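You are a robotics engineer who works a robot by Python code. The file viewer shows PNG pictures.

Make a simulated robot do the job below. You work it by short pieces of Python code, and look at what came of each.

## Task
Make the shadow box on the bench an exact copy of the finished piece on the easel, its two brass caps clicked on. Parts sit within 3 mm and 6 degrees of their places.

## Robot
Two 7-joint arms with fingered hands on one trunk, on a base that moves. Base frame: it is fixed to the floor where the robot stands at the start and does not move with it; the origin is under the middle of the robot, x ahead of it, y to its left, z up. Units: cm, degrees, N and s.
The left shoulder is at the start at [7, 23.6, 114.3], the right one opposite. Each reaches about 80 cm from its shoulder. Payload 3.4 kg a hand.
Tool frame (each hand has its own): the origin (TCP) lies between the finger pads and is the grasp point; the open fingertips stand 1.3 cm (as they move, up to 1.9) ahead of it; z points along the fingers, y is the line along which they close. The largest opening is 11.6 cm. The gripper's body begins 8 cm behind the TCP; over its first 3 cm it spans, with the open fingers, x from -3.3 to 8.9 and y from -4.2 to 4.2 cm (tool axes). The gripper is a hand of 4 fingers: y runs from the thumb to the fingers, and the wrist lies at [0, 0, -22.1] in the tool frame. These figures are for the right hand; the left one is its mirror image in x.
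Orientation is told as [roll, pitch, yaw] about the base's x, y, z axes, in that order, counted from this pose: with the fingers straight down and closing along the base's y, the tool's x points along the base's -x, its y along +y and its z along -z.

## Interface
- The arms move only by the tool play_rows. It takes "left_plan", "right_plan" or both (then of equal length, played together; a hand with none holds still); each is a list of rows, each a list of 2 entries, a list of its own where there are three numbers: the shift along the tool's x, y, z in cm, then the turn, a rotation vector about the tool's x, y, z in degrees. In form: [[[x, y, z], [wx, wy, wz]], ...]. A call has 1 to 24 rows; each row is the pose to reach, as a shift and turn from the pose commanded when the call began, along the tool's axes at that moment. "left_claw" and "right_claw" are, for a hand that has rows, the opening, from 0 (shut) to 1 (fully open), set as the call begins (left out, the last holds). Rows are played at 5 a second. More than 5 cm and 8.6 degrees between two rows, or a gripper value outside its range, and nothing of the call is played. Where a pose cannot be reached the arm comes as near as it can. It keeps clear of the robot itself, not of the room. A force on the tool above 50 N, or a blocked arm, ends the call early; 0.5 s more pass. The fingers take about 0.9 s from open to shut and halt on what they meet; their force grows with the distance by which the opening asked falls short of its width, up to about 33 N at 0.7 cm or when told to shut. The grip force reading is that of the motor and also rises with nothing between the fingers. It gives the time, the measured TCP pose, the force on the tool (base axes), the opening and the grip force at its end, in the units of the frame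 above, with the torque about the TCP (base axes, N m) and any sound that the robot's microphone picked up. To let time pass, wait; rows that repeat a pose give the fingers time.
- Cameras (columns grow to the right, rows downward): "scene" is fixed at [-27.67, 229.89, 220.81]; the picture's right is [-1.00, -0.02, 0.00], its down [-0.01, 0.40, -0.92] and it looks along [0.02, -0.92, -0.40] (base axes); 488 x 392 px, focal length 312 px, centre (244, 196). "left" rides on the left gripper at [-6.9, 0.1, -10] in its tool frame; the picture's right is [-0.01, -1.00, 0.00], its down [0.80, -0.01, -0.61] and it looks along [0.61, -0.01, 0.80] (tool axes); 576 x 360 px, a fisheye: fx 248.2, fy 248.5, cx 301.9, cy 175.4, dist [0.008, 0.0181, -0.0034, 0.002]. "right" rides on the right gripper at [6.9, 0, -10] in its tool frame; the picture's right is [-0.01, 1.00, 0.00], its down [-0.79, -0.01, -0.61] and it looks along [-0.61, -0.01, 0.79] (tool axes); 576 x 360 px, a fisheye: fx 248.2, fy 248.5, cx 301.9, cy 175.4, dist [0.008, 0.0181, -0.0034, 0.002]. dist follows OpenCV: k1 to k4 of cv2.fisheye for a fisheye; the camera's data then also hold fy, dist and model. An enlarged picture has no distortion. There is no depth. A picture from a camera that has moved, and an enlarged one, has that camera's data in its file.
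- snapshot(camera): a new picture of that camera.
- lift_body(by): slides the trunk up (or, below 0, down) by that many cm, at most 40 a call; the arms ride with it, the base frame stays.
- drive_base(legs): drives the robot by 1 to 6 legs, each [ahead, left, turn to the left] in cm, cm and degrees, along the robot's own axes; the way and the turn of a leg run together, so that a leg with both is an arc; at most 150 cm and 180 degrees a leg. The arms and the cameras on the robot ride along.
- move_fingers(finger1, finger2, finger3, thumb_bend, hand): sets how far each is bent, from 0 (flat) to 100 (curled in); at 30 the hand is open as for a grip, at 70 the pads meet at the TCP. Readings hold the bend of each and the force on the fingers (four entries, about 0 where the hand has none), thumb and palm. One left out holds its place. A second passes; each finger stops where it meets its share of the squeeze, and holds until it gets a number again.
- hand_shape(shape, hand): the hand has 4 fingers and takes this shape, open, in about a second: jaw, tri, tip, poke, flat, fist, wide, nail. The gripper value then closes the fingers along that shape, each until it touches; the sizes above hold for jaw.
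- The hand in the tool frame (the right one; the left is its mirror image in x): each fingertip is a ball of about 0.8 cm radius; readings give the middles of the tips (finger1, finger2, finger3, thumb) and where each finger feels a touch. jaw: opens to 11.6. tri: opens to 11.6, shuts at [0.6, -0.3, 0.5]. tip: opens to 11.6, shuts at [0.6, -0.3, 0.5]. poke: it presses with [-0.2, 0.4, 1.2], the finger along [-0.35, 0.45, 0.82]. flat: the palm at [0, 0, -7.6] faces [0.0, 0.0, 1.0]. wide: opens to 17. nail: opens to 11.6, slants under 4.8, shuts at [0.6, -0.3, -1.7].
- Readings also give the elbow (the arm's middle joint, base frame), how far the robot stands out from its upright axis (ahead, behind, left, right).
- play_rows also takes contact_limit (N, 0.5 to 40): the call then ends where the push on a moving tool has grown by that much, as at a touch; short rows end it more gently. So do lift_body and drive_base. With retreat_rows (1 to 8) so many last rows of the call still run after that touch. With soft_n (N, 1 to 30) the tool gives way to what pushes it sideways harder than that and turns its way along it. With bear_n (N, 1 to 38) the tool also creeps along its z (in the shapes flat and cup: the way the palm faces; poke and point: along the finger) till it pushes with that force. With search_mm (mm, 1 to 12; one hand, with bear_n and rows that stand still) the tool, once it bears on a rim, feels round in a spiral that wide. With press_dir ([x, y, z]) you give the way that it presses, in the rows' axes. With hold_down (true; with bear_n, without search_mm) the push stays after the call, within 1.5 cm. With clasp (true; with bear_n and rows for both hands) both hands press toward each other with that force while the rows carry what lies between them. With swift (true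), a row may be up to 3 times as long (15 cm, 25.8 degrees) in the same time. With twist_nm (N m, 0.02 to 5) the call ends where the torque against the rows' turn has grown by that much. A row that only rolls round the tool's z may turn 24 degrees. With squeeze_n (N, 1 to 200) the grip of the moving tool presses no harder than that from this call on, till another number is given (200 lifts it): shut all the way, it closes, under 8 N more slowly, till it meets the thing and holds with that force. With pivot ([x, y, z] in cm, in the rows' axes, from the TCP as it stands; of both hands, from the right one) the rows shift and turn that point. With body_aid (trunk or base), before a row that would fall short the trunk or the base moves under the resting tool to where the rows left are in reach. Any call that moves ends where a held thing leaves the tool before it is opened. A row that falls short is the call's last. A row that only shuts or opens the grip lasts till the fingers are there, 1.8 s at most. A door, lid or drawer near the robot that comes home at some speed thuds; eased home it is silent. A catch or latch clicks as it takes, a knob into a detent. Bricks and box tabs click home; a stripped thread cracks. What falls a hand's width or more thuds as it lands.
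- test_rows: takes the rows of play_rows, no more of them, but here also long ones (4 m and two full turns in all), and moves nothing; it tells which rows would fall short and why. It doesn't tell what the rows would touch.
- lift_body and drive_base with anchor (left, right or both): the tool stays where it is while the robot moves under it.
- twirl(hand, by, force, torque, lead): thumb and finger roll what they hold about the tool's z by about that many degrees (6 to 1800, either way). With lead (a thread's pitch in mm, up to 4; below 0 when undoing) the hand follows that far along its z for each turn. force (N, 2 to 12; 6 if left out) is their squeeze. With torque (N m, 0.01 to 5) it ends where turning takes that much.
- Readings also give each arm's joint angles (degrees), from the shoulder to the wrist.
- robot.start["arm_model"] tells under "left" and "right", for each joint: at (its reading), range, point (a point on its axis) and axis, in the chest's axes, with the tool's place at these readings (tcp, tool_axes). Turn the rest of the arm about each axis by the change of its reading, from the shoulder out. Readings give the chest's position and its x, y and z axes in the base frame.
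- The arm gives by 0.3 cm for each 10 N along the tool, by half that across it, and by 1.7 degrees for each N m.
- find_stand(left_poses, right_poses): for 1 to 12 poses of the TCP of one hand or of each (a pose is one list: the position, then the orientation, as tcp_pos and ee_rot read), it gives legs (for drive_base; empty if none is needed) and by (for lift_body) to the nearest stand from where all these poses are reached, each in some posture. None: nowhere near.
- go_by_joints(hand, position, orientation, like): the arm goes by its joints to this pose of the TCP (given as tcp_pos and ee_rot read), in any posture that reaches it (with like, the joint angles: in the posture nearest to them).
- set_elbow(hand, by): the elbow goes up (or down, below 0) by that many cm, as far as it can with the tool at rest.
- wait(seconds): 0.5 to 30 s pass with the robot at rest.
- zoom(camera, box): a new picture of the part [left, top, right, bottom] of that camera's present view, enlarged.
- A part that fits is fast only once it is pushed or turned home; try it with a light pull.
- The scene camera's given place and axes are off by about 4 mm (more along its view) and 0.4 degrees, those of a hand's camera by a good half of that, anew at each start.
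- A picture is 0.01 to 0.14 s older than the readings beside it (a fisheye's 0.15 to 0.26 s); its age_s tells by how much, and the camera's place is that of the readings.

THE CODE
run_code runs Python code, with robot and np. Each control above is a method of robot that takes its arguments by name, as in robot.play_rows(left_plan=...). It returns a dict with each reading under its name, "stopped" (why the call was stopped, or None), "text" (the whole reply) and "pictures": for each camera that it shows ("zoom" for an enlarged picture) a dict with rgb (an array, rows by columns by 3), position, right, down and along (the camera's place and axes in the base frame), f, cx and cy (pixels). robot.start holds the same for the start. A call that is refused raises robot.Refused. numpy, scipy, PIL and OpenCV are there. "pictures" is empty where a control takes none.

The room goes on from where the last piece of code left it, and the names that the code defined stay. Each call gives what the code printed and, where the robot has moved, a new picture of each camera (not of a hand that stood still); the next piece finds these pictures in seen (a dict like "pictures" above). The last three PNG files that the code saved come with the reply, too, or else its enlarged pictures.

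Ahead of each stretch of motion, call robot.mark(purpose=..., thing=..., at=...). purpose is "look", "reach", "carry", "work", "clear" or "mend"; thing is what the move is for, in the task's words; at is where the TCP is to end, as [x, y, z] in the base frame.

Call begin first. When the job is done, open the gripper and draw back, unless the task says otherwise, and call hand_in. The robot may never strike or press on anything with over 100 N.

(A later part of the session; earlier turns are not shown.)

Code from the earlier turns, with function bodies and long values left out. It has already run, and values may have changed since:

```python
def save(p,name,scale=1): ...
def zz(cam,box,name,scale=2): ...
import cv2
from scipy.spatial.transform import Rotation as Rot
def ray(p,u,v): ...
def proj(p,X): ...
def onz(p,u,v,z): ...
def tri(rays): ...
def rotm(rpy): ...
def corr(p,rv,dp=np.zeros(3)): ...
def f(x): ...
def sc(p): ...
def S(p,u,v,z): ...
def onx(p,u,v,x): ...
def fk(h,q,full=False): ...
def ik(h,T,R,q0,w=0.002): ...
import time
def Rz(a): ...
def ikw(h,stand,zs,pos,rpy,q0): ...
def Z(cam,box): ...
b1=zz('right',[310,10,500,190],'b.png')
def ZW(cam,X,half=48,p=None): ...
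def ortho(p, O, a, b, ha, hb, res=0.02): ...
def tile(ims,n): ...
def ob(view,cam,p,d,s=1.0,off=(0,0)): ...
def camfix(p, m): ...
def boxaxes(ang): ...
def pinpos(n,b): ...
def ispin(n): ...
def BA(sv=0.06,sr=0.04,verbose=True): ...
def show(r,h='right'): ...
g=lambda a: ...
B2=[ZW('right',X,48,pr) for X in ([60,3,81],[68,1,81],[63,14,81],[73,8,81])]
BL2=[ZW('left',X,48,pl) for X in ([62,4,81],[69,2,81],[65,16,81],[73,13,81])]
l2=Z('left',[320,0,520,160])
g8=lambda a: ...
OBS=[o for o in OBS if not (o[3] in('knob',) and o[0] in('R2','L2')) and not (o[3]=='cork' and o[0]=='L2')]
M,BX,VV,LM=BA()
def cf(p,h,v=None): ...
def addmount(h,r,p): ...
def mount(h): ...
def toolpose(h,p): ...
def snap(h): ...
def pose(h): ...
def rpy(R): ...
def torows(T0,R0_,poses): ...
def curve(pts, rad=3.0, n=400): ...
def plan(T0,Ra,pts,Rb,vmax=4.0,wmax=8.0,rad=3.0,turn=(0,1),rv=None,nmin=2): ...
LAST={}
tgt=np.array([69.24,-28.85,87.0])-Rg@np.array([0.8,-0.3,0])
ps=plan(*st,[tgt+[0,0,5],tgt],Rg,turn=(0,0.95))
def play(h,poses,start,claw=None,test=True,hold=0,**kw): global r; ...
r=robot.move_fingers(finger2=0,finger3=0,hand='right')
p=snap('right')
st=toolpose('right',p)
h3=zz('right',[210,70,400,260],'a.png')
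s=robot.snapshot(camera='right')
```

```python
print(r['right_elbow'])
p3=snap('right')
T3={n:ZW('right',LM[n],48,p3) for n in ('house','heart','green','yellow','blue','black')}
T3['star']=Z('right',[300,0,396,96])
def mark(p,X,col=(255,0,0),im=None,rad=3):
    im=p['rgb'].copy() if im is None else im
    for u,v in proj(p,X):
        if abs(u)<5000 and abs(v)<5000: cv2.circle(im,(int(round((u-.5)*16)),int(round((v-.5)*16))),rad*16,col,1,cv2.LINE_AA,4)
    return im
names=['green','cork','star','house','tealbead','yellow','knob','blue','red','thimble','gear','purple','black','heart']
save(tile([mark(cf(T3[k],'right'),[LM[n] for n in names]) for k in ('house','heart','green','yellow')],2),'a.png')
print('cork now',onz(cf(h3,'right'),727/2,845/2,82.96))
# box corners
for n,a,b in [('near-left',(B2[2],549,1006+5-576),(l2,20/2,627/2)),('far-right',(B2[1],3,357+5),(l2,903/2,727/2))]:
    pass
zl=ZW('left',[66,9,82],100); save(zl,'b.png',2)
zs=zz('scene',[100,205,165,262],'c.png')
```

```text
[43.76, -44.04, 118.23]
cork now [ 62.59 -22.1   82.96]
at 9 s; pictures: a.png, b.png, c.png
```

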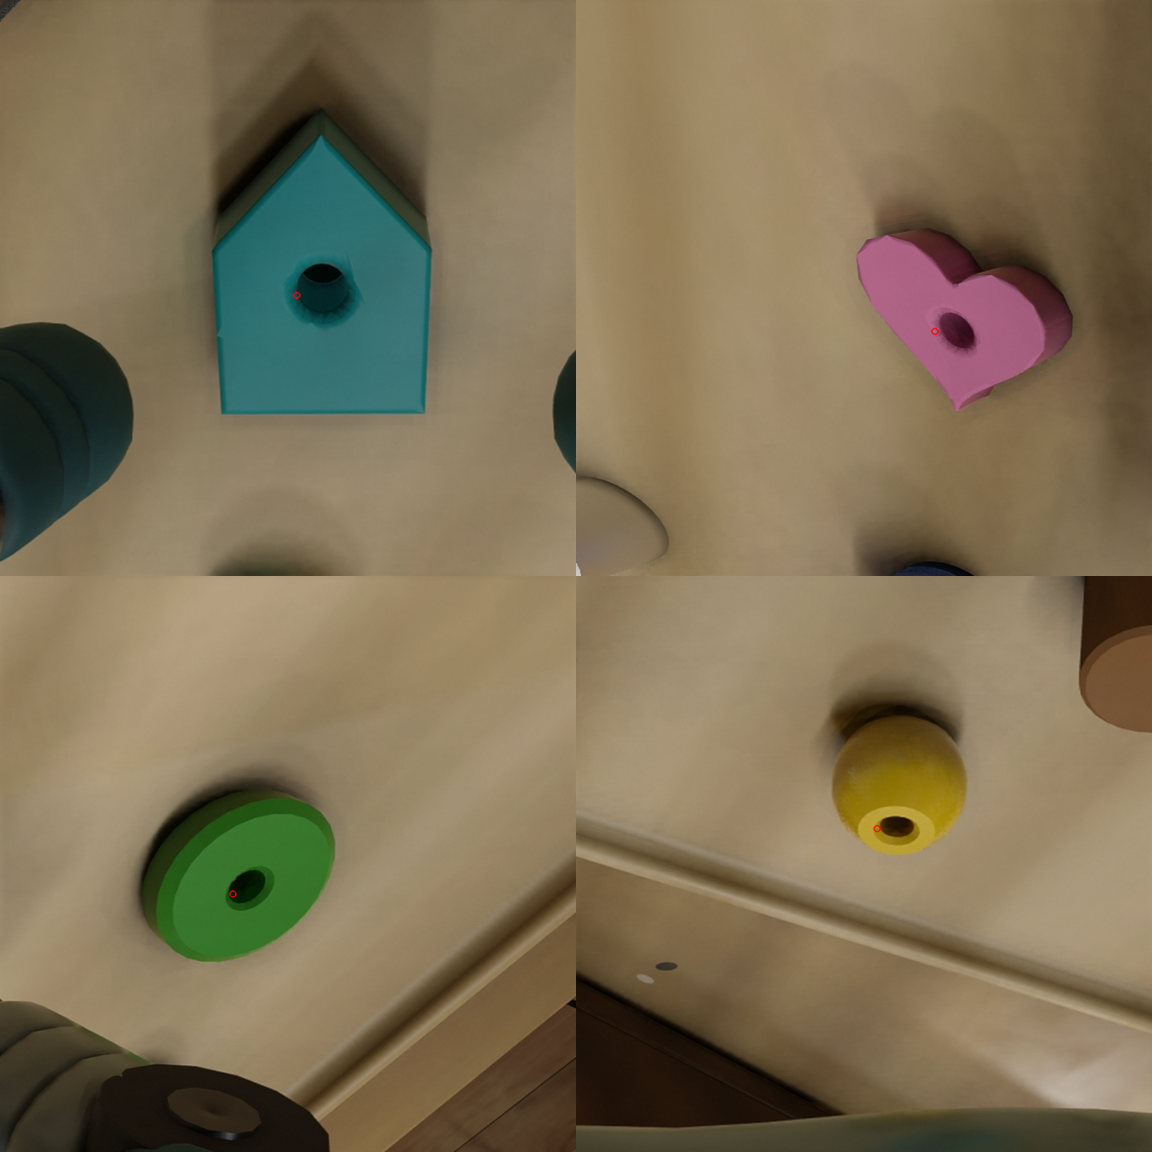

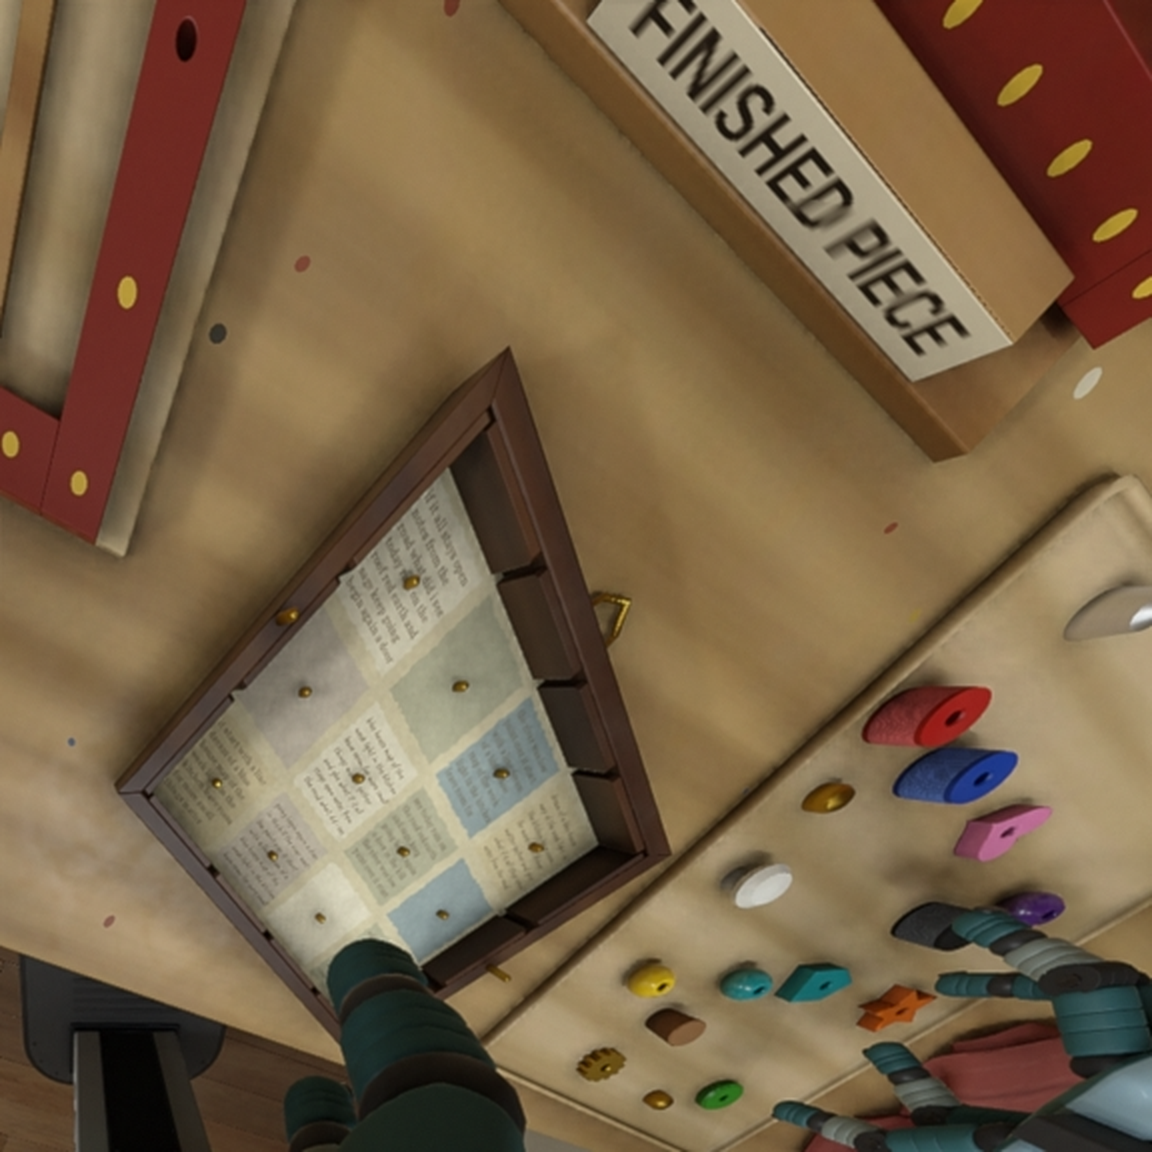

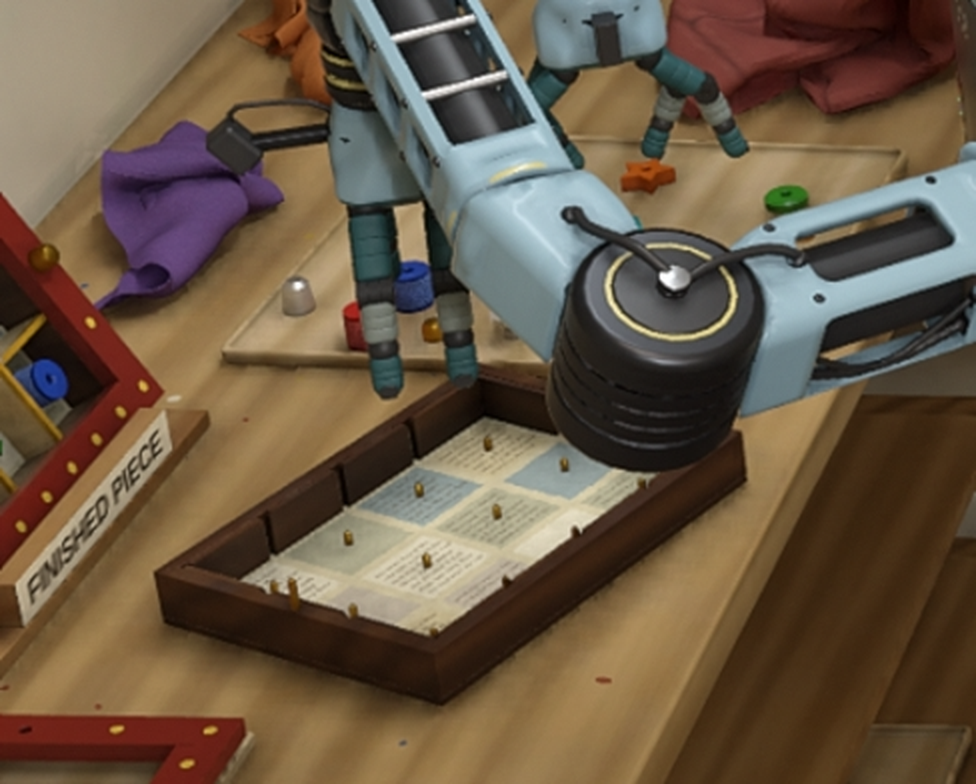

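```python
OBS=[o for o in OBS if o[3]!='cork']
ob('R3','right',T3['house'],{'house':(323,291),'hA':(321,134),'hB':(432,250),'hC':(426,413),'hD':(221,413),'hE':(212,252)})
ob('R3','right',T3['heart'],{'heart':(956,332)},1,(576,0))
ob('R3','right',T3['green'],{'green':(249,889)},1,(0,576))
ob('R3','right',T3['yellow'],{'yellow':(896,830)},1,(576,576))
ob('R3','right',h3,{'tealbead':(510,674),'gear':(933,906)},2)
ob('L2','left',zl,{'cNL':(117,787),'cFL':(509,346),'cFR':(669,853),'red':(957,717),'blue':(986,777),'heart':(1008,833),'postL':(294,614)},2)
ob('R1x','right',b1,{},2)
b2=B2
save(tile([B2[0]['rgb'],B2[1]['rgb'],B2[2]['rgb'],T3['star']['rgb']],2),'a.png')
M,BX,VV,LM2=BA(); LM.update(LM2)
for n in LM2: print(n,LM[n],end='; ')
```

```text
right [-0.09  0.01  0.  ] [-0.22  0.07 -0.18] sd [0.09 0.12 0.1 ] [0.08 0.14 0.17]
left [ 0.02 -0.11 -0.01] [0.19 0.03 0.28] sd [0.14 0.12 0.13] [0.12 0.16 0.19]
box [ 66.7    9.74  81.42 -22.68   5.99] [0.07 0.07 0.21 0.12 0.02]
L0 [ 0.    0.02 -0.01] [-0.03  0.   -0.  ]
L2 [-0.   -0.03  0.01] [0.04 0.   0.02]
R0 [-0.   -0.01  0.01] [-0.02 -0.   -0.02]
R2 [-0.    0.01 -0.01] [ 0.03  0.02 -0.01]
R3 [ 0. -0.  0.] [-0.01 -0.01  0.02]
rms 0.62358756872403 []
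green [ 59.27 -34.13  81.5 ]; star [ 69.92 -37.22  81.71]; house [ 69.18 -29.07  81.74]; hA [ 69.98 -30.69  81.75]; hB [ 68.25 -30.09  81.75]; hC [ 67.32 -28.22  81.76]; hD [ 69.66 -27.09  81.76]; hE [ 70.57 -28.94  81.78]; s1 [ 69.57 -39.14  81.75]; s2 [ 68.03 -37.51  81.73]; s4 [ 71.32 -35.88  81.72]; s5 [ 71.62 -38.14  81.73]; hCb [ 67.37 -28.21  80.56]; s3b [ 69.07 -35.5   80.58]; tealbead [ 67.08 -23.5   82.65]; yellow [ 64.8  -16.56  82.64]; knob [ 71.78 -15.69  83.03]; blue [ 80.04 -19.59  83.21]; red [ 81.06 -14.34  83.21]; thimble [ 87.29 -18.68  82.84]; gear [ 57.94 -21.17  81.55]; purple [ 77.44 -35.2   82.72]; black [ 74.67 -30.82  83.24]; heart [ 79.64 -27.13  81.79]; postR [61.69 -2.28 85.62];
at 9 s; pictures: a.png
```

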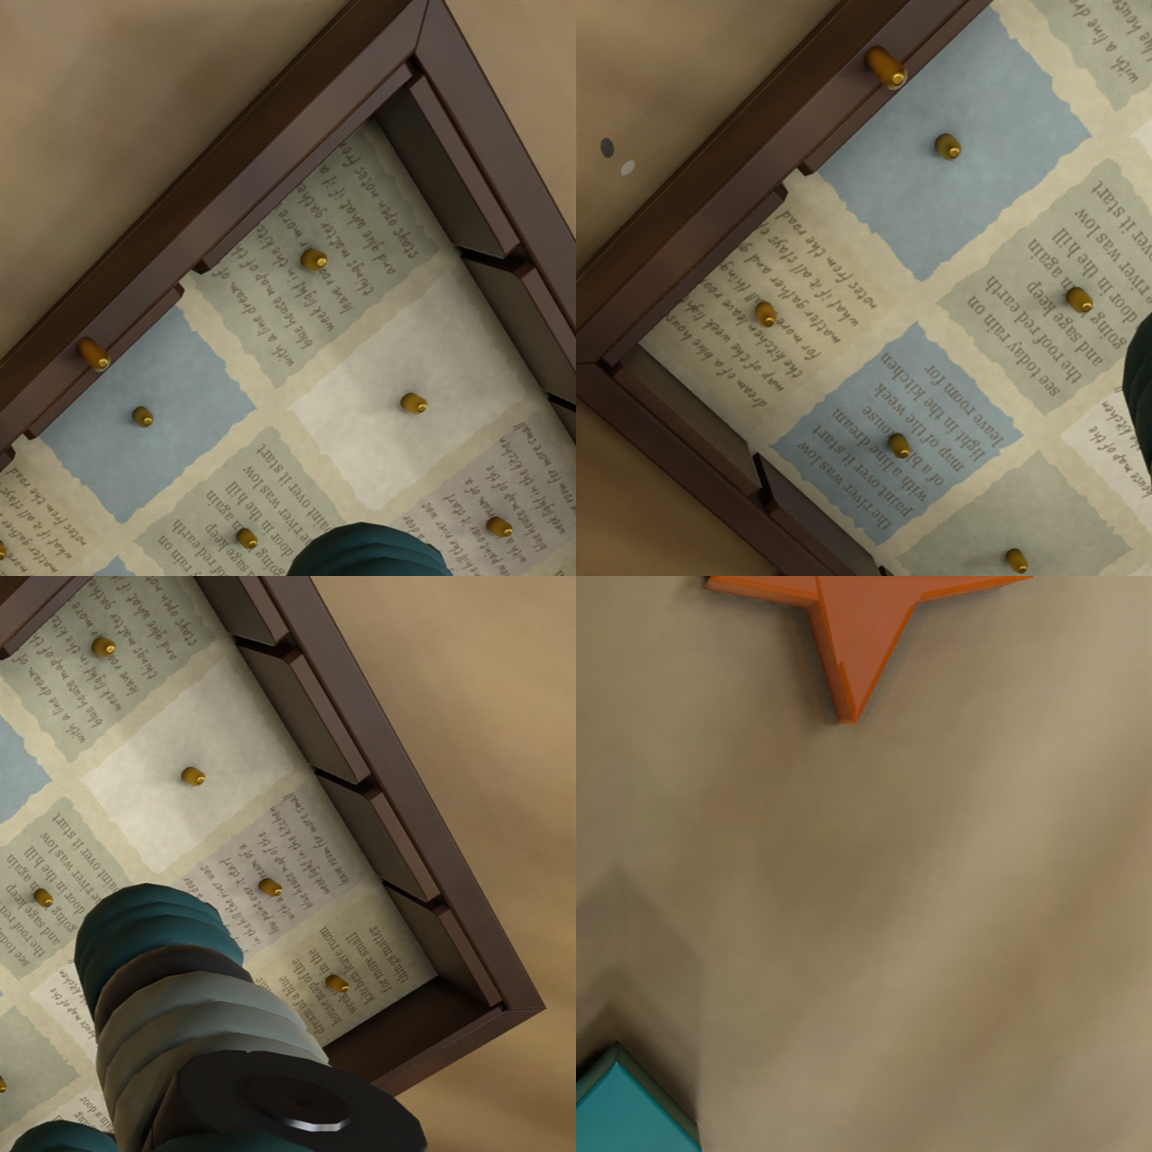

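```python
ob('R2','right',B2[2],{'cNL':(546,1008)},1,(0,576))
M,BX,VV,LM2=BA(verbose=False); LM.update(LM2)
def tobox(X,b=None):
    b=BX if b is None else b; up,lf=boxaxes(b[3]); d=np.array(X)-np.array([b[0],b[1],0]); return np.array([d@up,d@lf,d[2]])
def frombox(v,u,z,b=None):
    b=BX if b is None else b; up,lf=boxaxes(b[3]); return np.array([b[0],b[1],z])+up*v+lf*u
print('cNL',tobox(LM['cNL']),'postR',tobox(LM['postR']))
up,lf=boxaxes(BX[3])
pa=cf(B2[1],'right','R2'); pb=cf(BL2[0],'left','L2')
for zf_ in np.arange(80.4,81.0,0.05):
    c=frombox(3,-6,zf_); A=cv2.cvtColor(ortho(pa,c,-lf,-up,3.5,3.5,0.03),cv2.COLOR_RGB2GRAY).astype(np.float32); B=cv2.cvtColor(ortho(pb,c,-lf,-up,3.5,3.5,0.03),cv2.COLOR_RGB2GRAY).astype(np.float32)
    A-=cv2.GaussianBlur(A,(0,0),6);B-=cv2.GaussianBlur(B,(0,0),6)
    print(round(zf_,2),round(float(np.corrcoef(A.ravel(),B.ravel())[0,1]),2),end=' | ')
print()
H=LM['cNL'][2]
pc=cf(B2[2],'right','R2')
print('inner top corner',tobox(onz(pc,507,1008-576,H)),'floor corner',tobox(onz(pc,437,976-576,80.65)))
for hh in (H-0.2,H-0.4): print('liner top',tobox(onz(pc,490,1006-576,hh)),tobox(onz(pc,432,912-576,hh)),tobox(onz(pc,425,897-576,hh)))
pL=cf(zl,'left','L2')
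print('postL',tobox(onz(pL,294/2,614/2,LM['postR'][2])),'cFL',tobox(onz(pL,509/2,346/2,H)),'cFR',tobox(onz(pL,669/2,853/2,H)))
# finger outline in the tool frame
T,R=toolpose('right',p3); pf=cf(h3,'right')
def totool(p,u,v,xt):
    o,d=ray(p,u,v); o=R.T@(o-T); d=R.T@d; return o+d*(xt-o[0])/d[0]
print('tip f1',totool(pf,865/2,350/2,1.98),'thumb',totool(pf,272/2,355/2,1.88),'dist joint',totool(pf,1020/2,450/2,1.98),'mid joint',totool(cf(p3,'right'),443,162,2.9))
tips=np.array(r['right_fingertips'])[[0,3]]
im=pf['rgb'].copy()
for t in tips:
    X=T+R@t; d=X-pf['position']; d/=np.linalg.norm(d); a=np.cross(d,[0,0,1]);a/=np.linalg.norm(a);b=np.cross(d,a)
    im=mark(pf,[X+0.8*(a*np.cos(w)+b*np.sin(w)) for w in np.linspace(0,6.28,30)]+[X],im=im,rad=1)
save(im,'a.png',2)
save(ortho(pL,frombox(0,0,80.65),-lf,-up,15,12,0.03),'b.png')
```

```text
cNL [-10.31  13.35  83.67] postR [  0.01 -13.02  85.62]
80.4 0.18 | 80.45 0.24 | 80.5 0.26 | 80.55 0.23 | 80.6 0.28 | 80.65 0.19 | 80.7 0.34 | 80.75 0.4 | 80.8 0.15 | 80.85 0.15 | 80.9 0.09 | 80.95 0.09 | 
inner top corner [-9.33 12.24 83.67] floor corner [-8.91 12.07 80.65]
liner top [-8.99 11.9  83.47] [-8.93  6.21 83.47] [-8.98  5.43 83.47]
liner top [-9.05 12.13 83.27] [-9.    6.41 83.27] [-9.04  5.62 83.27]
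postL [ 0.06 12.78 85.62] cFL [10.45 13.13 83.67] cFR [ 10.36 -13.47  83.67]
tip f1 [1.98 2.55 0.44] thumb [ 1.88 -2.59  0.65] dist joint [ 1.98  3.4  -1.31] mid joint [ 2.9   4.52 -4.22]
at 9 s; pictures: a.png, b.png
```

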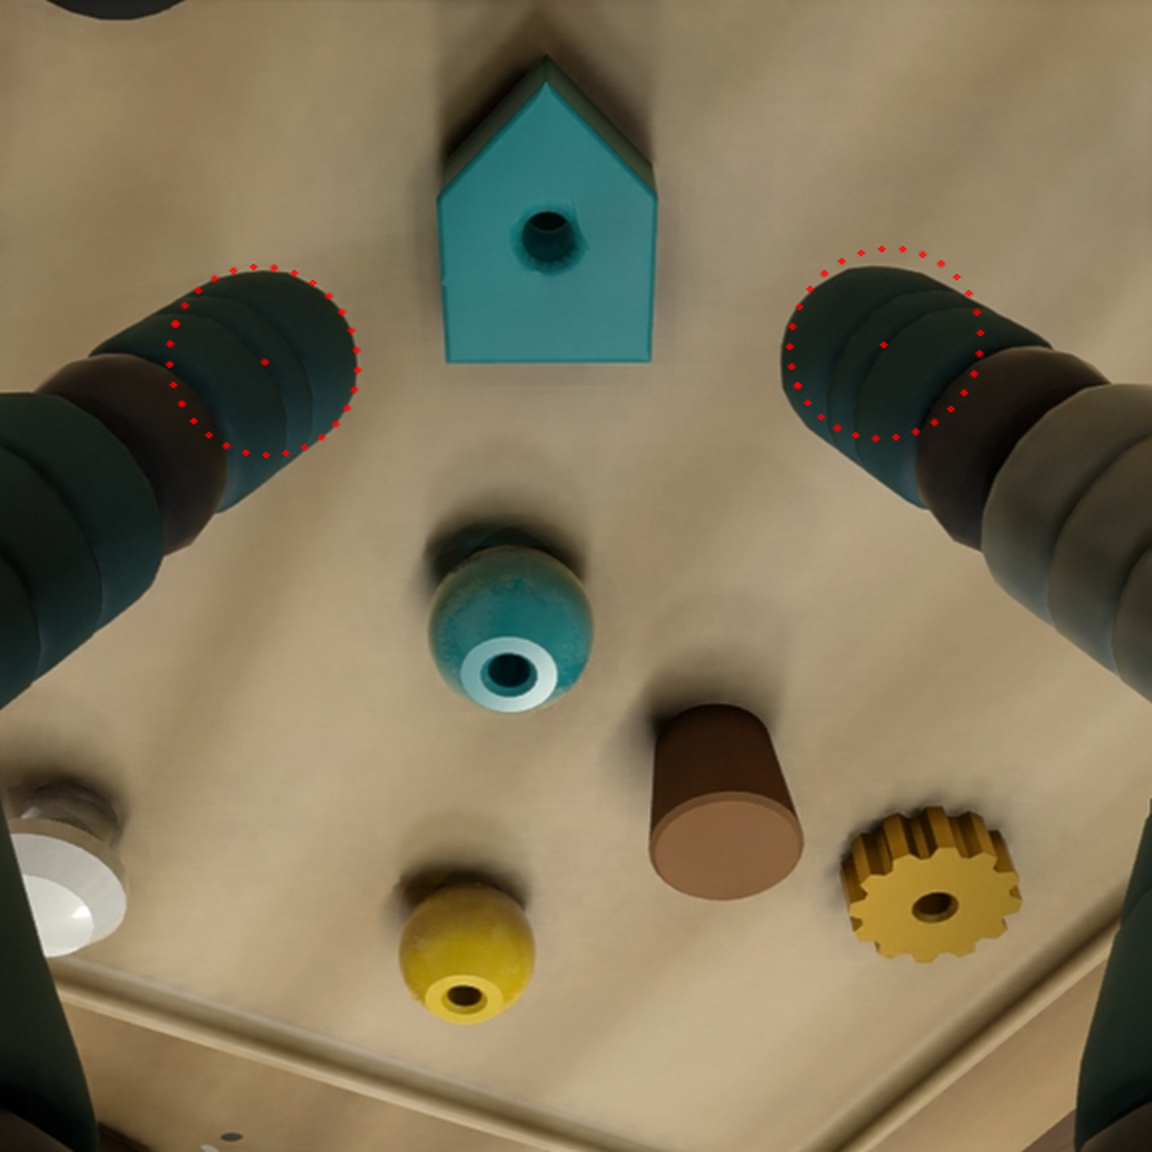

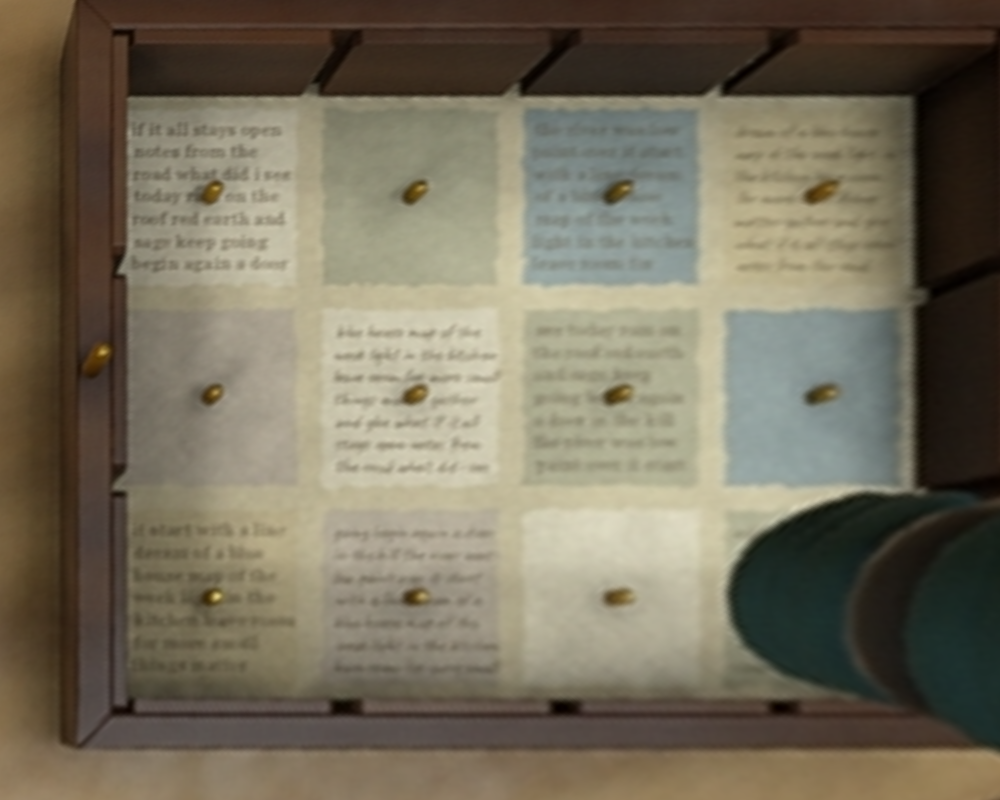

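```python
FLOOR=80.73; TRAY=80.55
PP=np.array([1.9,0,0.5])
def ori(yaw,tilt=25): return rotm([0,0,yaw])@Rot.from_euler('y',-tilt,degrees=True).as_matrix()
def pplan(st,pts,Rb,pp=PP,**kw):
    # plan for the pinch point; gives TCP poses
    T0,Ra=st; vm=kw.pop('vmax',4.0)
    while True:
        ps=plan(T0+Ra@pp,Ra,pts,Rb,vmax=vm,**kw); out=[(X-R@pp,R) for X,R in ps]
        if np.linalg.norm(np.diff([T0]+[o[0] for o in out],axis=0),axis=1).max()<4.9: return out
        vm*=0.9
def pinch(h='right',pp=PP):
    T,R=pose(h); return T+R@pp
hup=LM['hA']-(LM['hC']+LM['hD'])/2; hang=np.degrees(np.arctan2(hup[1],hup[0])); print(hang, np.degrees(np.arctan2(*(LM['hD']-LM['hC'])[[1,0]]))-90)
hang=-64.2
G=LM['house']-0.3*np.array([np.cos(np.radians(hang)),np.sin(np.radians(hang)),0]); G[2]=TRAY+0.95
Rg=ori(hang+180); st=pose('right')
# is the place in the box reachable with this lean?
Rp=ori(BX[3]+180); Xp=pinpos('p11',BX)
print(robot.test_rows(right_plan=torows(*st,[(G-Rg@PP,Rg),(G+[0,0,6]-Rg@PP,Rg),(Xp+[0,0,6]-Rp@PP,Rp),(Xp-Rp@PP,Rp)]))['text'])
robot.mark(purpose='reach',thing='teal house trinket',at=[float(x) for x in G-Rg@PP])
play('right',pplan(st,[G+[0,0,2.6]],Rg,nmin=5),st,squeeze_n=10); show(r)
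p4=snap('right'); T,R=toolpose('right',p4); print(T+R@PP,G,Rot.from_matrix(Rg.T@R).as_rotvec(degrees=True))
h4=ZW('right',LM['house'],48,p4); save(mark(cf(h4,'right'),[LM[k] for k in('house','hA','hB','hC','hD','hE')]),'a.png',2)
```

```text
-63.72436929286153 -64.1742183330294
every row is in reach
right fingertips at the last pose, as now bent (base frame): [[66.8, 9.9, 81.2], [62.0, 6.5, 83.6], [67.9, 20.8, 83.5], [68.8, 14.8, 81.2]]
t 10.5 stopped None tcp [68.53, -27.38, 85.29] [0.1, -24.9, 115.9] F [-0.2, 0.6, -0.7] Tq [0.01, -0.01, 0.02] w 3.81 grip 0.0
  tips [[1.98, 2.73, 0.54], [-1.89, 8.78, -0.92], [-1.81, -8.65, -0.85], [1.88, -2.63, 0.51]] bend [57.0, 5.0, 6.0, 58.0] ff [0.1, 0.0, 0.0, 0.1, 0.0, 0.0] q [52.1, 101.8, -73.2, 103.7, -61.5, 71.9, -12.3]
  >> right joints allow a turn about the tool's z of: [180.0, -160.0]
[ 69.12 -28.72  84.06] [ 69.05 -28.8   81.5 ] [-0.21  0.19 -0.2 ]
at 10 s; pictures: scene, right, a.png
```

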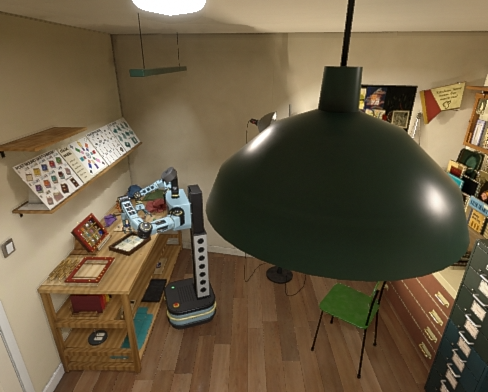

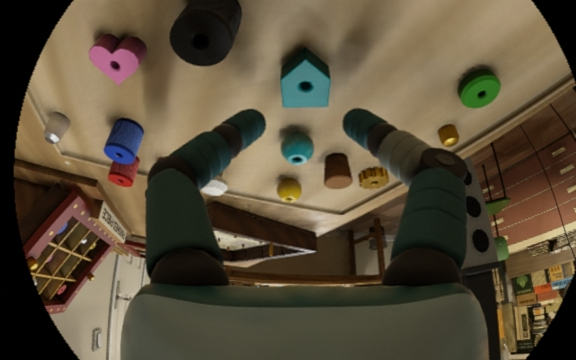

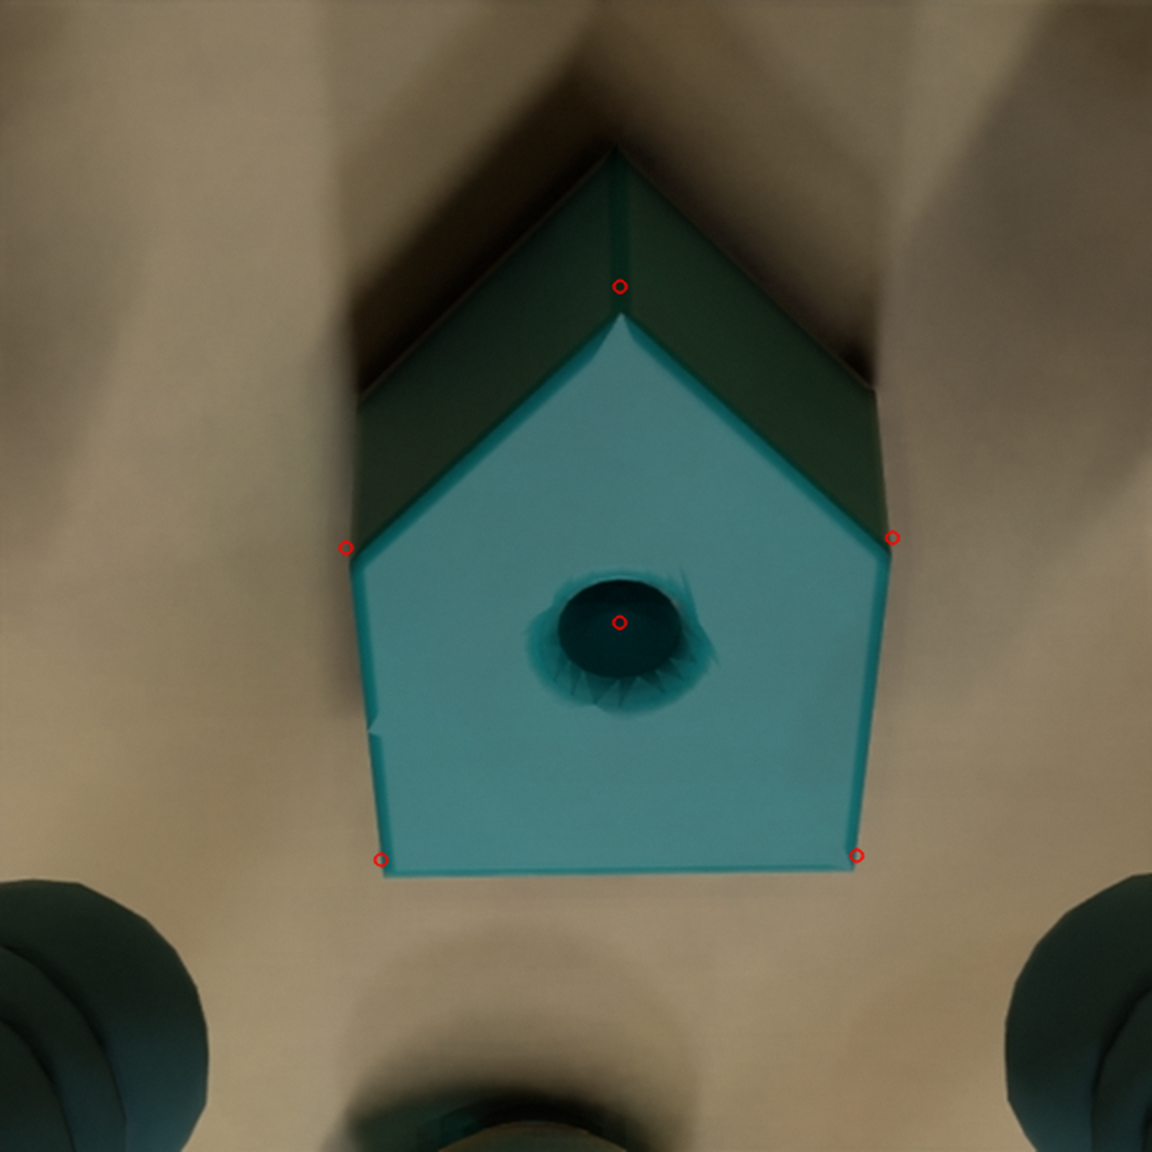

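```python
ob('R4','right',h4,{'house':(620,640),'hA':(621,310),'hB':(891,555),'hC':(855,871),'hD':(384,878),'hE':(350,565),'hAb':(616,146)},2)
ob('R3','right',T3['house'],{'hAb':(321,108)})
T4={n:ZW('right',LM[n],48,p4) for n in ('heart','green','yellow','blue')}
save(tile([mark(cf(T4[k],'right'),[LM[n] for n in names]) for k in T4],2),'a.png')
e4=zz('right',[25,205,125,315],'b.png')
```

```text
at 10 s; pictures: a.png, b.png
```

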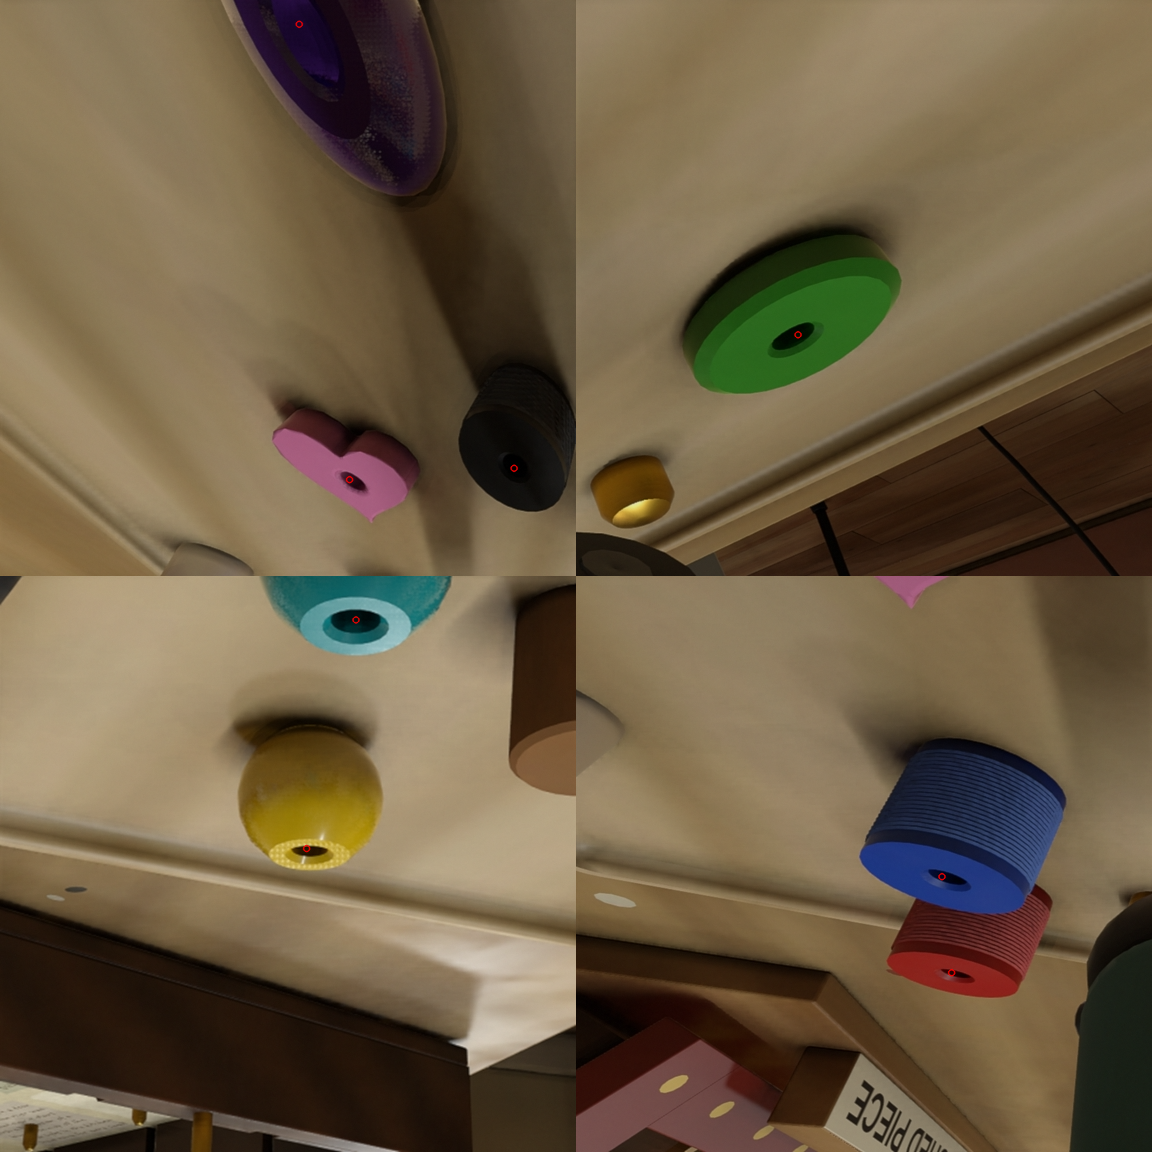

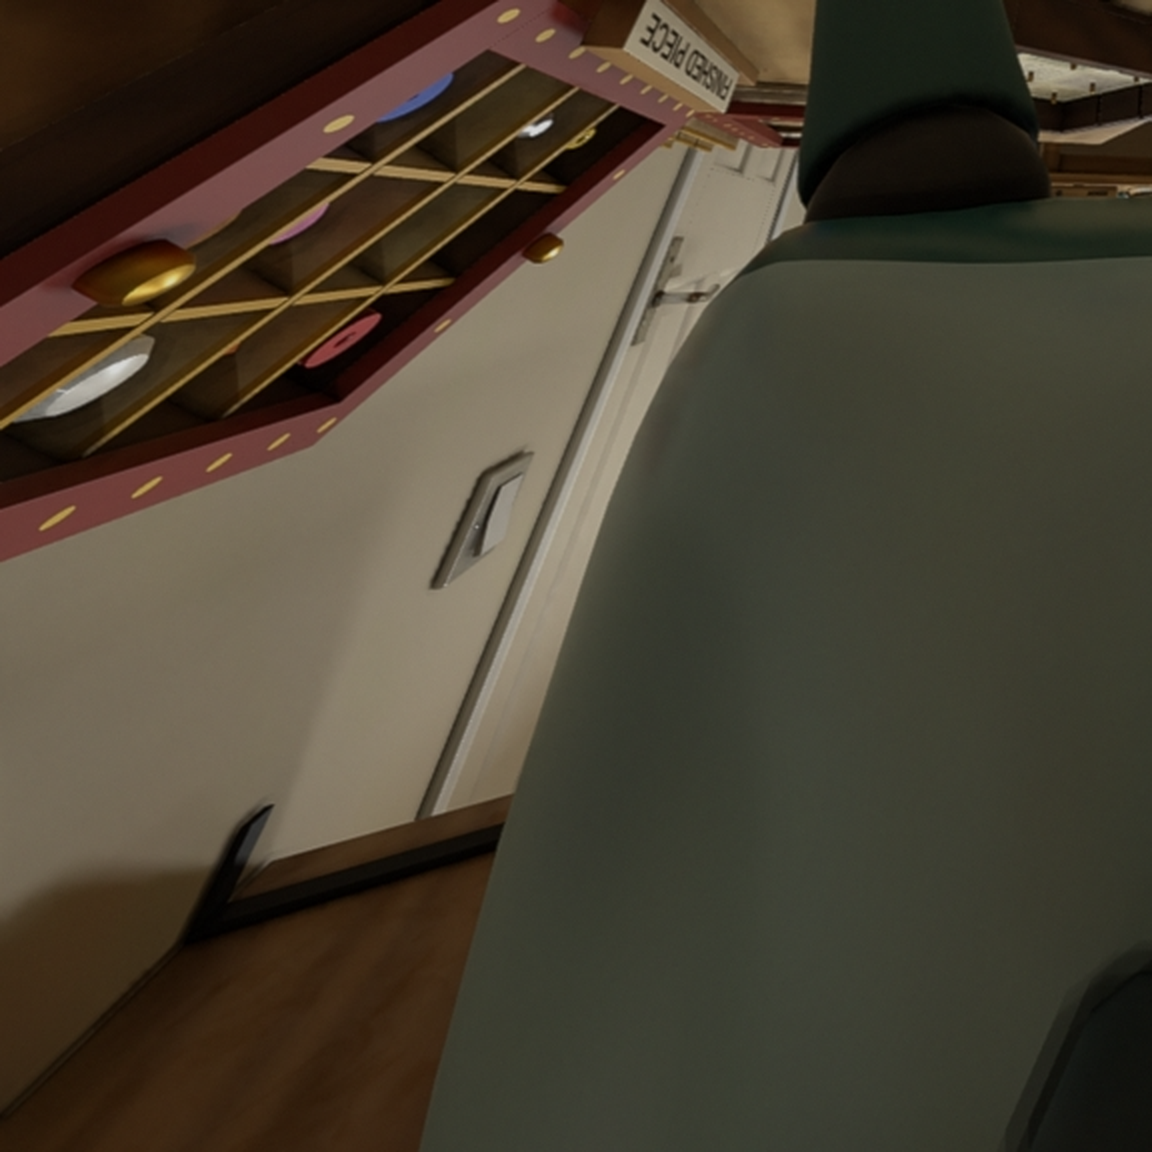

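```python
ob('R4','right',T4['heart'],{'heart':(353,481),'black':(514,468)})
ob('R4','right',T4['green'],{'green':(792,340)},1,(576,0))
ob('R4','right',T4['yellow'],{'yellow':(310,854),'tealbead':(355,626)},1,(0,576))
ob('R4','right',T4['blue'],{'blue':(946,879),'red':(954,975)},1,(576,576))
M,BX,VV,LM2=BA(); LM.update(LM2)
for n in LM2: print(n,LM[n],end='; ')
TRAY=np.mean([LM[k][2] for k in('hAb','hCb')]); print('\nTRAY',TRAY,'top',LM['house'][2])
```

```text
right [-0.02  0.02  0.04] [-0.2   0.16 -0.26] sd [0.08 0.1  0.09] [0.07 0.11 0.12]
left [ 0.   -0.14 -0.02] [0.2  0.1  0.19] sd [0.14 0.11 0.13] [0.12 0.14 0.16]
box [ 66.68   9.75  81.54 -22.7    5.99] [0.06 0.07 0.15 0.12 0.02]
L0 [ 0.    0.02 -0.01] [-0.03  0.   -0.  ]
L2 [-0.   -0.03  0.01] [0.04 0.   0.01]
R0 [-0.   -0.    0.01] [-0.02  0.   -0.03]
R2 [-0.01  0.01 -0.01] [0.02 0.01 0.  ]
R3 [-0.01 -0.   -0.  ] [-0.01  0.01  0.03]
R4 [ 0.02 -0.    0.  ] [-0.   -0.01 -0.02]
rms 0.6490509379590056 []
green [ 59.23 -34.1   81.61]; star [ 69.88 -37.2   81.81]; house [ 69.15 -29.05  81.84]; hA [ 69.94 -30.66  81.85]; hB [ 68.21 -30.06  81.85]; hC [ 67.28 -28.19  81.86]; hD [ 69.62 -27.07  81.88]; hE [ 70.53 -28.92  81.87]; s1 [ 69.53 -39.11  81.84]; s2 [ 67.99 -37.49  81.82]; s4 [ 71.28 -35.86  81.81]; s5 [ 71.58 -38.12  81.82]; hCb [ 67.34 -28.19  80.66]; s3b [ 69.03 -35.48  80.68]; tealbead [ 67.06 -23.47  82.76]; yellow [ 64.75 -16.55  82.76]; knob [ 71.76 -15.67  83.13]; blue [ 80.02 -19.57  83.29]; red [ 81.04 -14.33  83.3 ]; thimble [ 87.27 -18.67  82.91]; gear [ 57.91 -21.15  81.67]; purple [ 77.41 -35.18  82.8 ]; black [ 74.69 -30.83  83.27]; heart [ 79.63 -27.11  81.85]; postR [61.67 -2.26 85.74]; cNL [62.32 26.04 83.8 ]; hAb [ 69.95 -30.65  80.69]; 
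TRAY 80.67293723127554 top 81.83588853088241
at 10 s; pictures: none, as the robot has not moved
```

```python
FLOOR=BX[2]-0.69
G=LM['house']-0.3*np.array([np.cos(np.radians(hang)),np.sin(np.radians(hang)),0]); G[2]=TRAY+0.97
Rg=ori(hang+180,30); st=pose('right')
play('right',pplan(st,[G],Rg,nmin=4,turn=(0,0.7)),st,contact_limit=4); show(r)
T,R=pose('right'); print(T+R@PP,G,Rot.from_matrix(Rg.T@R).as_rotvec(degrees=True))
p5=snap('right'); h5=ZW('right',LM['house'],60,p5); save(mark(cf(h5,'right'),[LM[k] for k in('house','hA','hB','hC','hD','hE')]),'a.png',1.5)
if not r['stopped']:
    r=robot.move_fingers(finger1=70,thumb_bend=70,hand='right'); show(r)
    p6=snap('right'); h6=ZW('right',LM['house'],60,p6); save(mark(cf(h6,'right'),[LM[k] for k in('house','hA','hB','hC','hD','hE')]),'b.png',1.5)
```

```text
t 11.9 stopped None tcp [68.36, -27.87, 83.07] [0.2, -30.3, 115.7] F [-0.6, 0.6, 0.3] Tq [-0.02, 0.0, 0.02] w 3.81 grip 0.1
  tips [[1.98, 2.73, 0.54], [-1.92, 9.44, -1.37], [-1.85, -9.26, -1.09], [1.88, -2.63, 0.51]] bend [57.0, 0.0, 1.0, 58.0] ff [0.1, 0.0, 0.0, 0.0, 0.0, 0.0] q [50.5, 98.6, -76.5, 96.9, -55.4, 71.2, -19.8]
  >> right joints allow a turn about the tool's z of: [190.0, -150.0]
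[ 69.05 -29.01  81.69] [ 69.02 -28.78  81.64] [-0.11 -0.32  0.08]
t 13.1 stopped None tcp [68.59, -27.85, 83.2] [-0.3, -30.2, 115.8] F [1.0, -0.3, 4.0] Tq [-0.02, -0.09, -0.02] w 2.46 grip 3.1
  tips [[1.93, 2.04, 0.66], [-1.92, 9.44, -1.37], [-1.85, -9.26, -1.09], [1.93, -1.89, 0.77]] bend [61.0, 0.0, 1.0, 66.0] ff [1.6, 0.1, 0.1, 0.0, 4.9, 0.0] q [50.6, 98.8, -76.4, 97.0, -55.5, 71.1, -19.9]
at 13 s; pictures: scene, right, a.png, b.png
```

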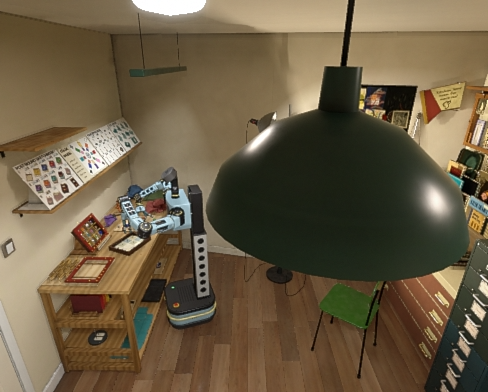

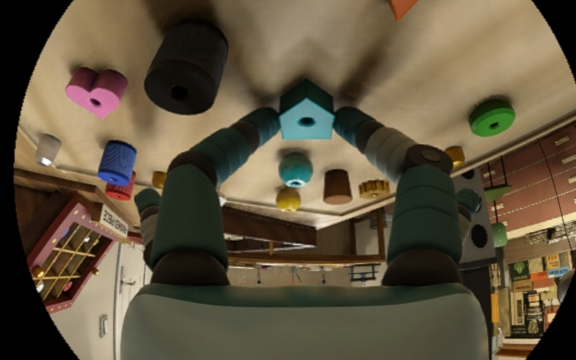

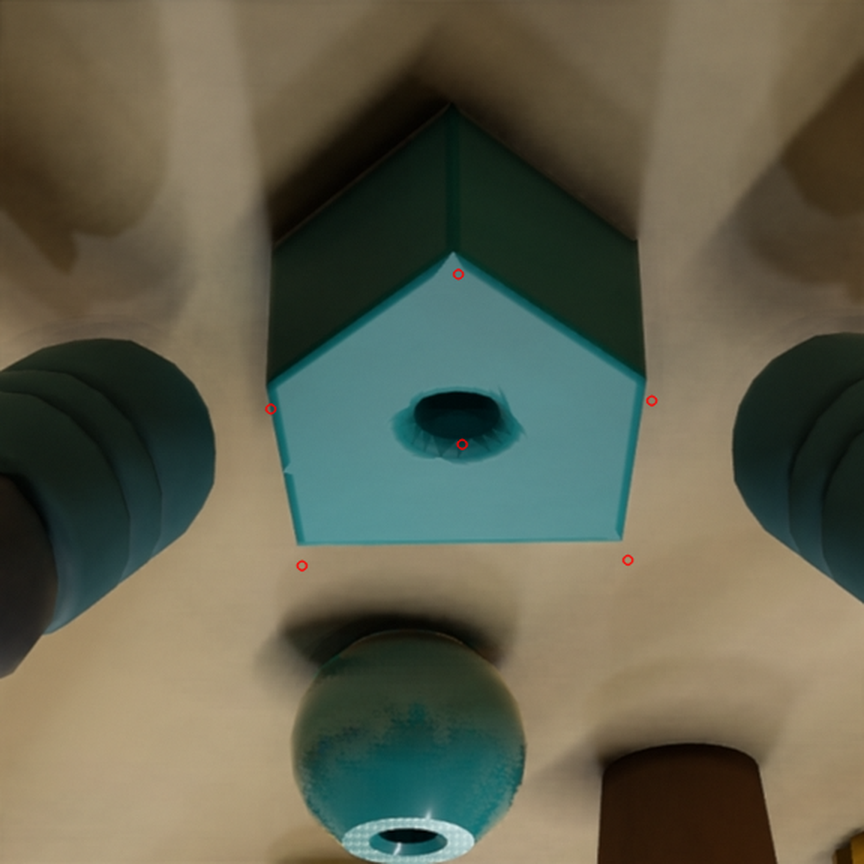

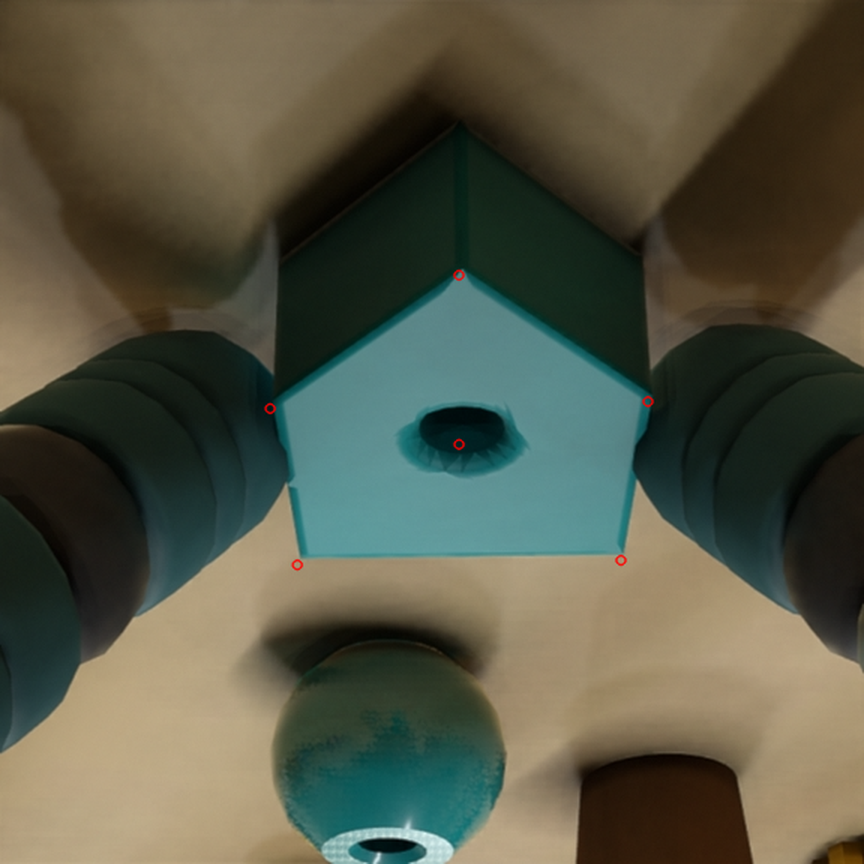

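```python
def settle(h='right',t=0.7):
    time.sleep(t); p=snap(h); return p
p6=settle(); T,R=toolpose('right',p6); print(T+R@PP)
h6=ZW('right',LM['house'],48,p6); save(mark(cf(h6,'right'),[LM[k] for k in('house','hA','hB','hC','hD','hE','hAb','tealbead')]),'b.png',1.5)
print(h6['position'],p6['position'])
print(robot.test_rows(right_plan=[[[0,0,0],[0,0,0]]])['text'])
```

```text
[ 69.24 -28.99  81.75]
[ 73.3  -37.76  88.36] [ 73.3  -37.76  88.36]
every row is in reach
right fingertips at the last pose, as now bent (base frame): [[67.1, -29.7, 81.5], [59.5, -30.9, 85.2], [76.2, -22.7, 84.9], [70.6, -27.9, 81.4]]
at 13 s; pictures: scene, b.png
```

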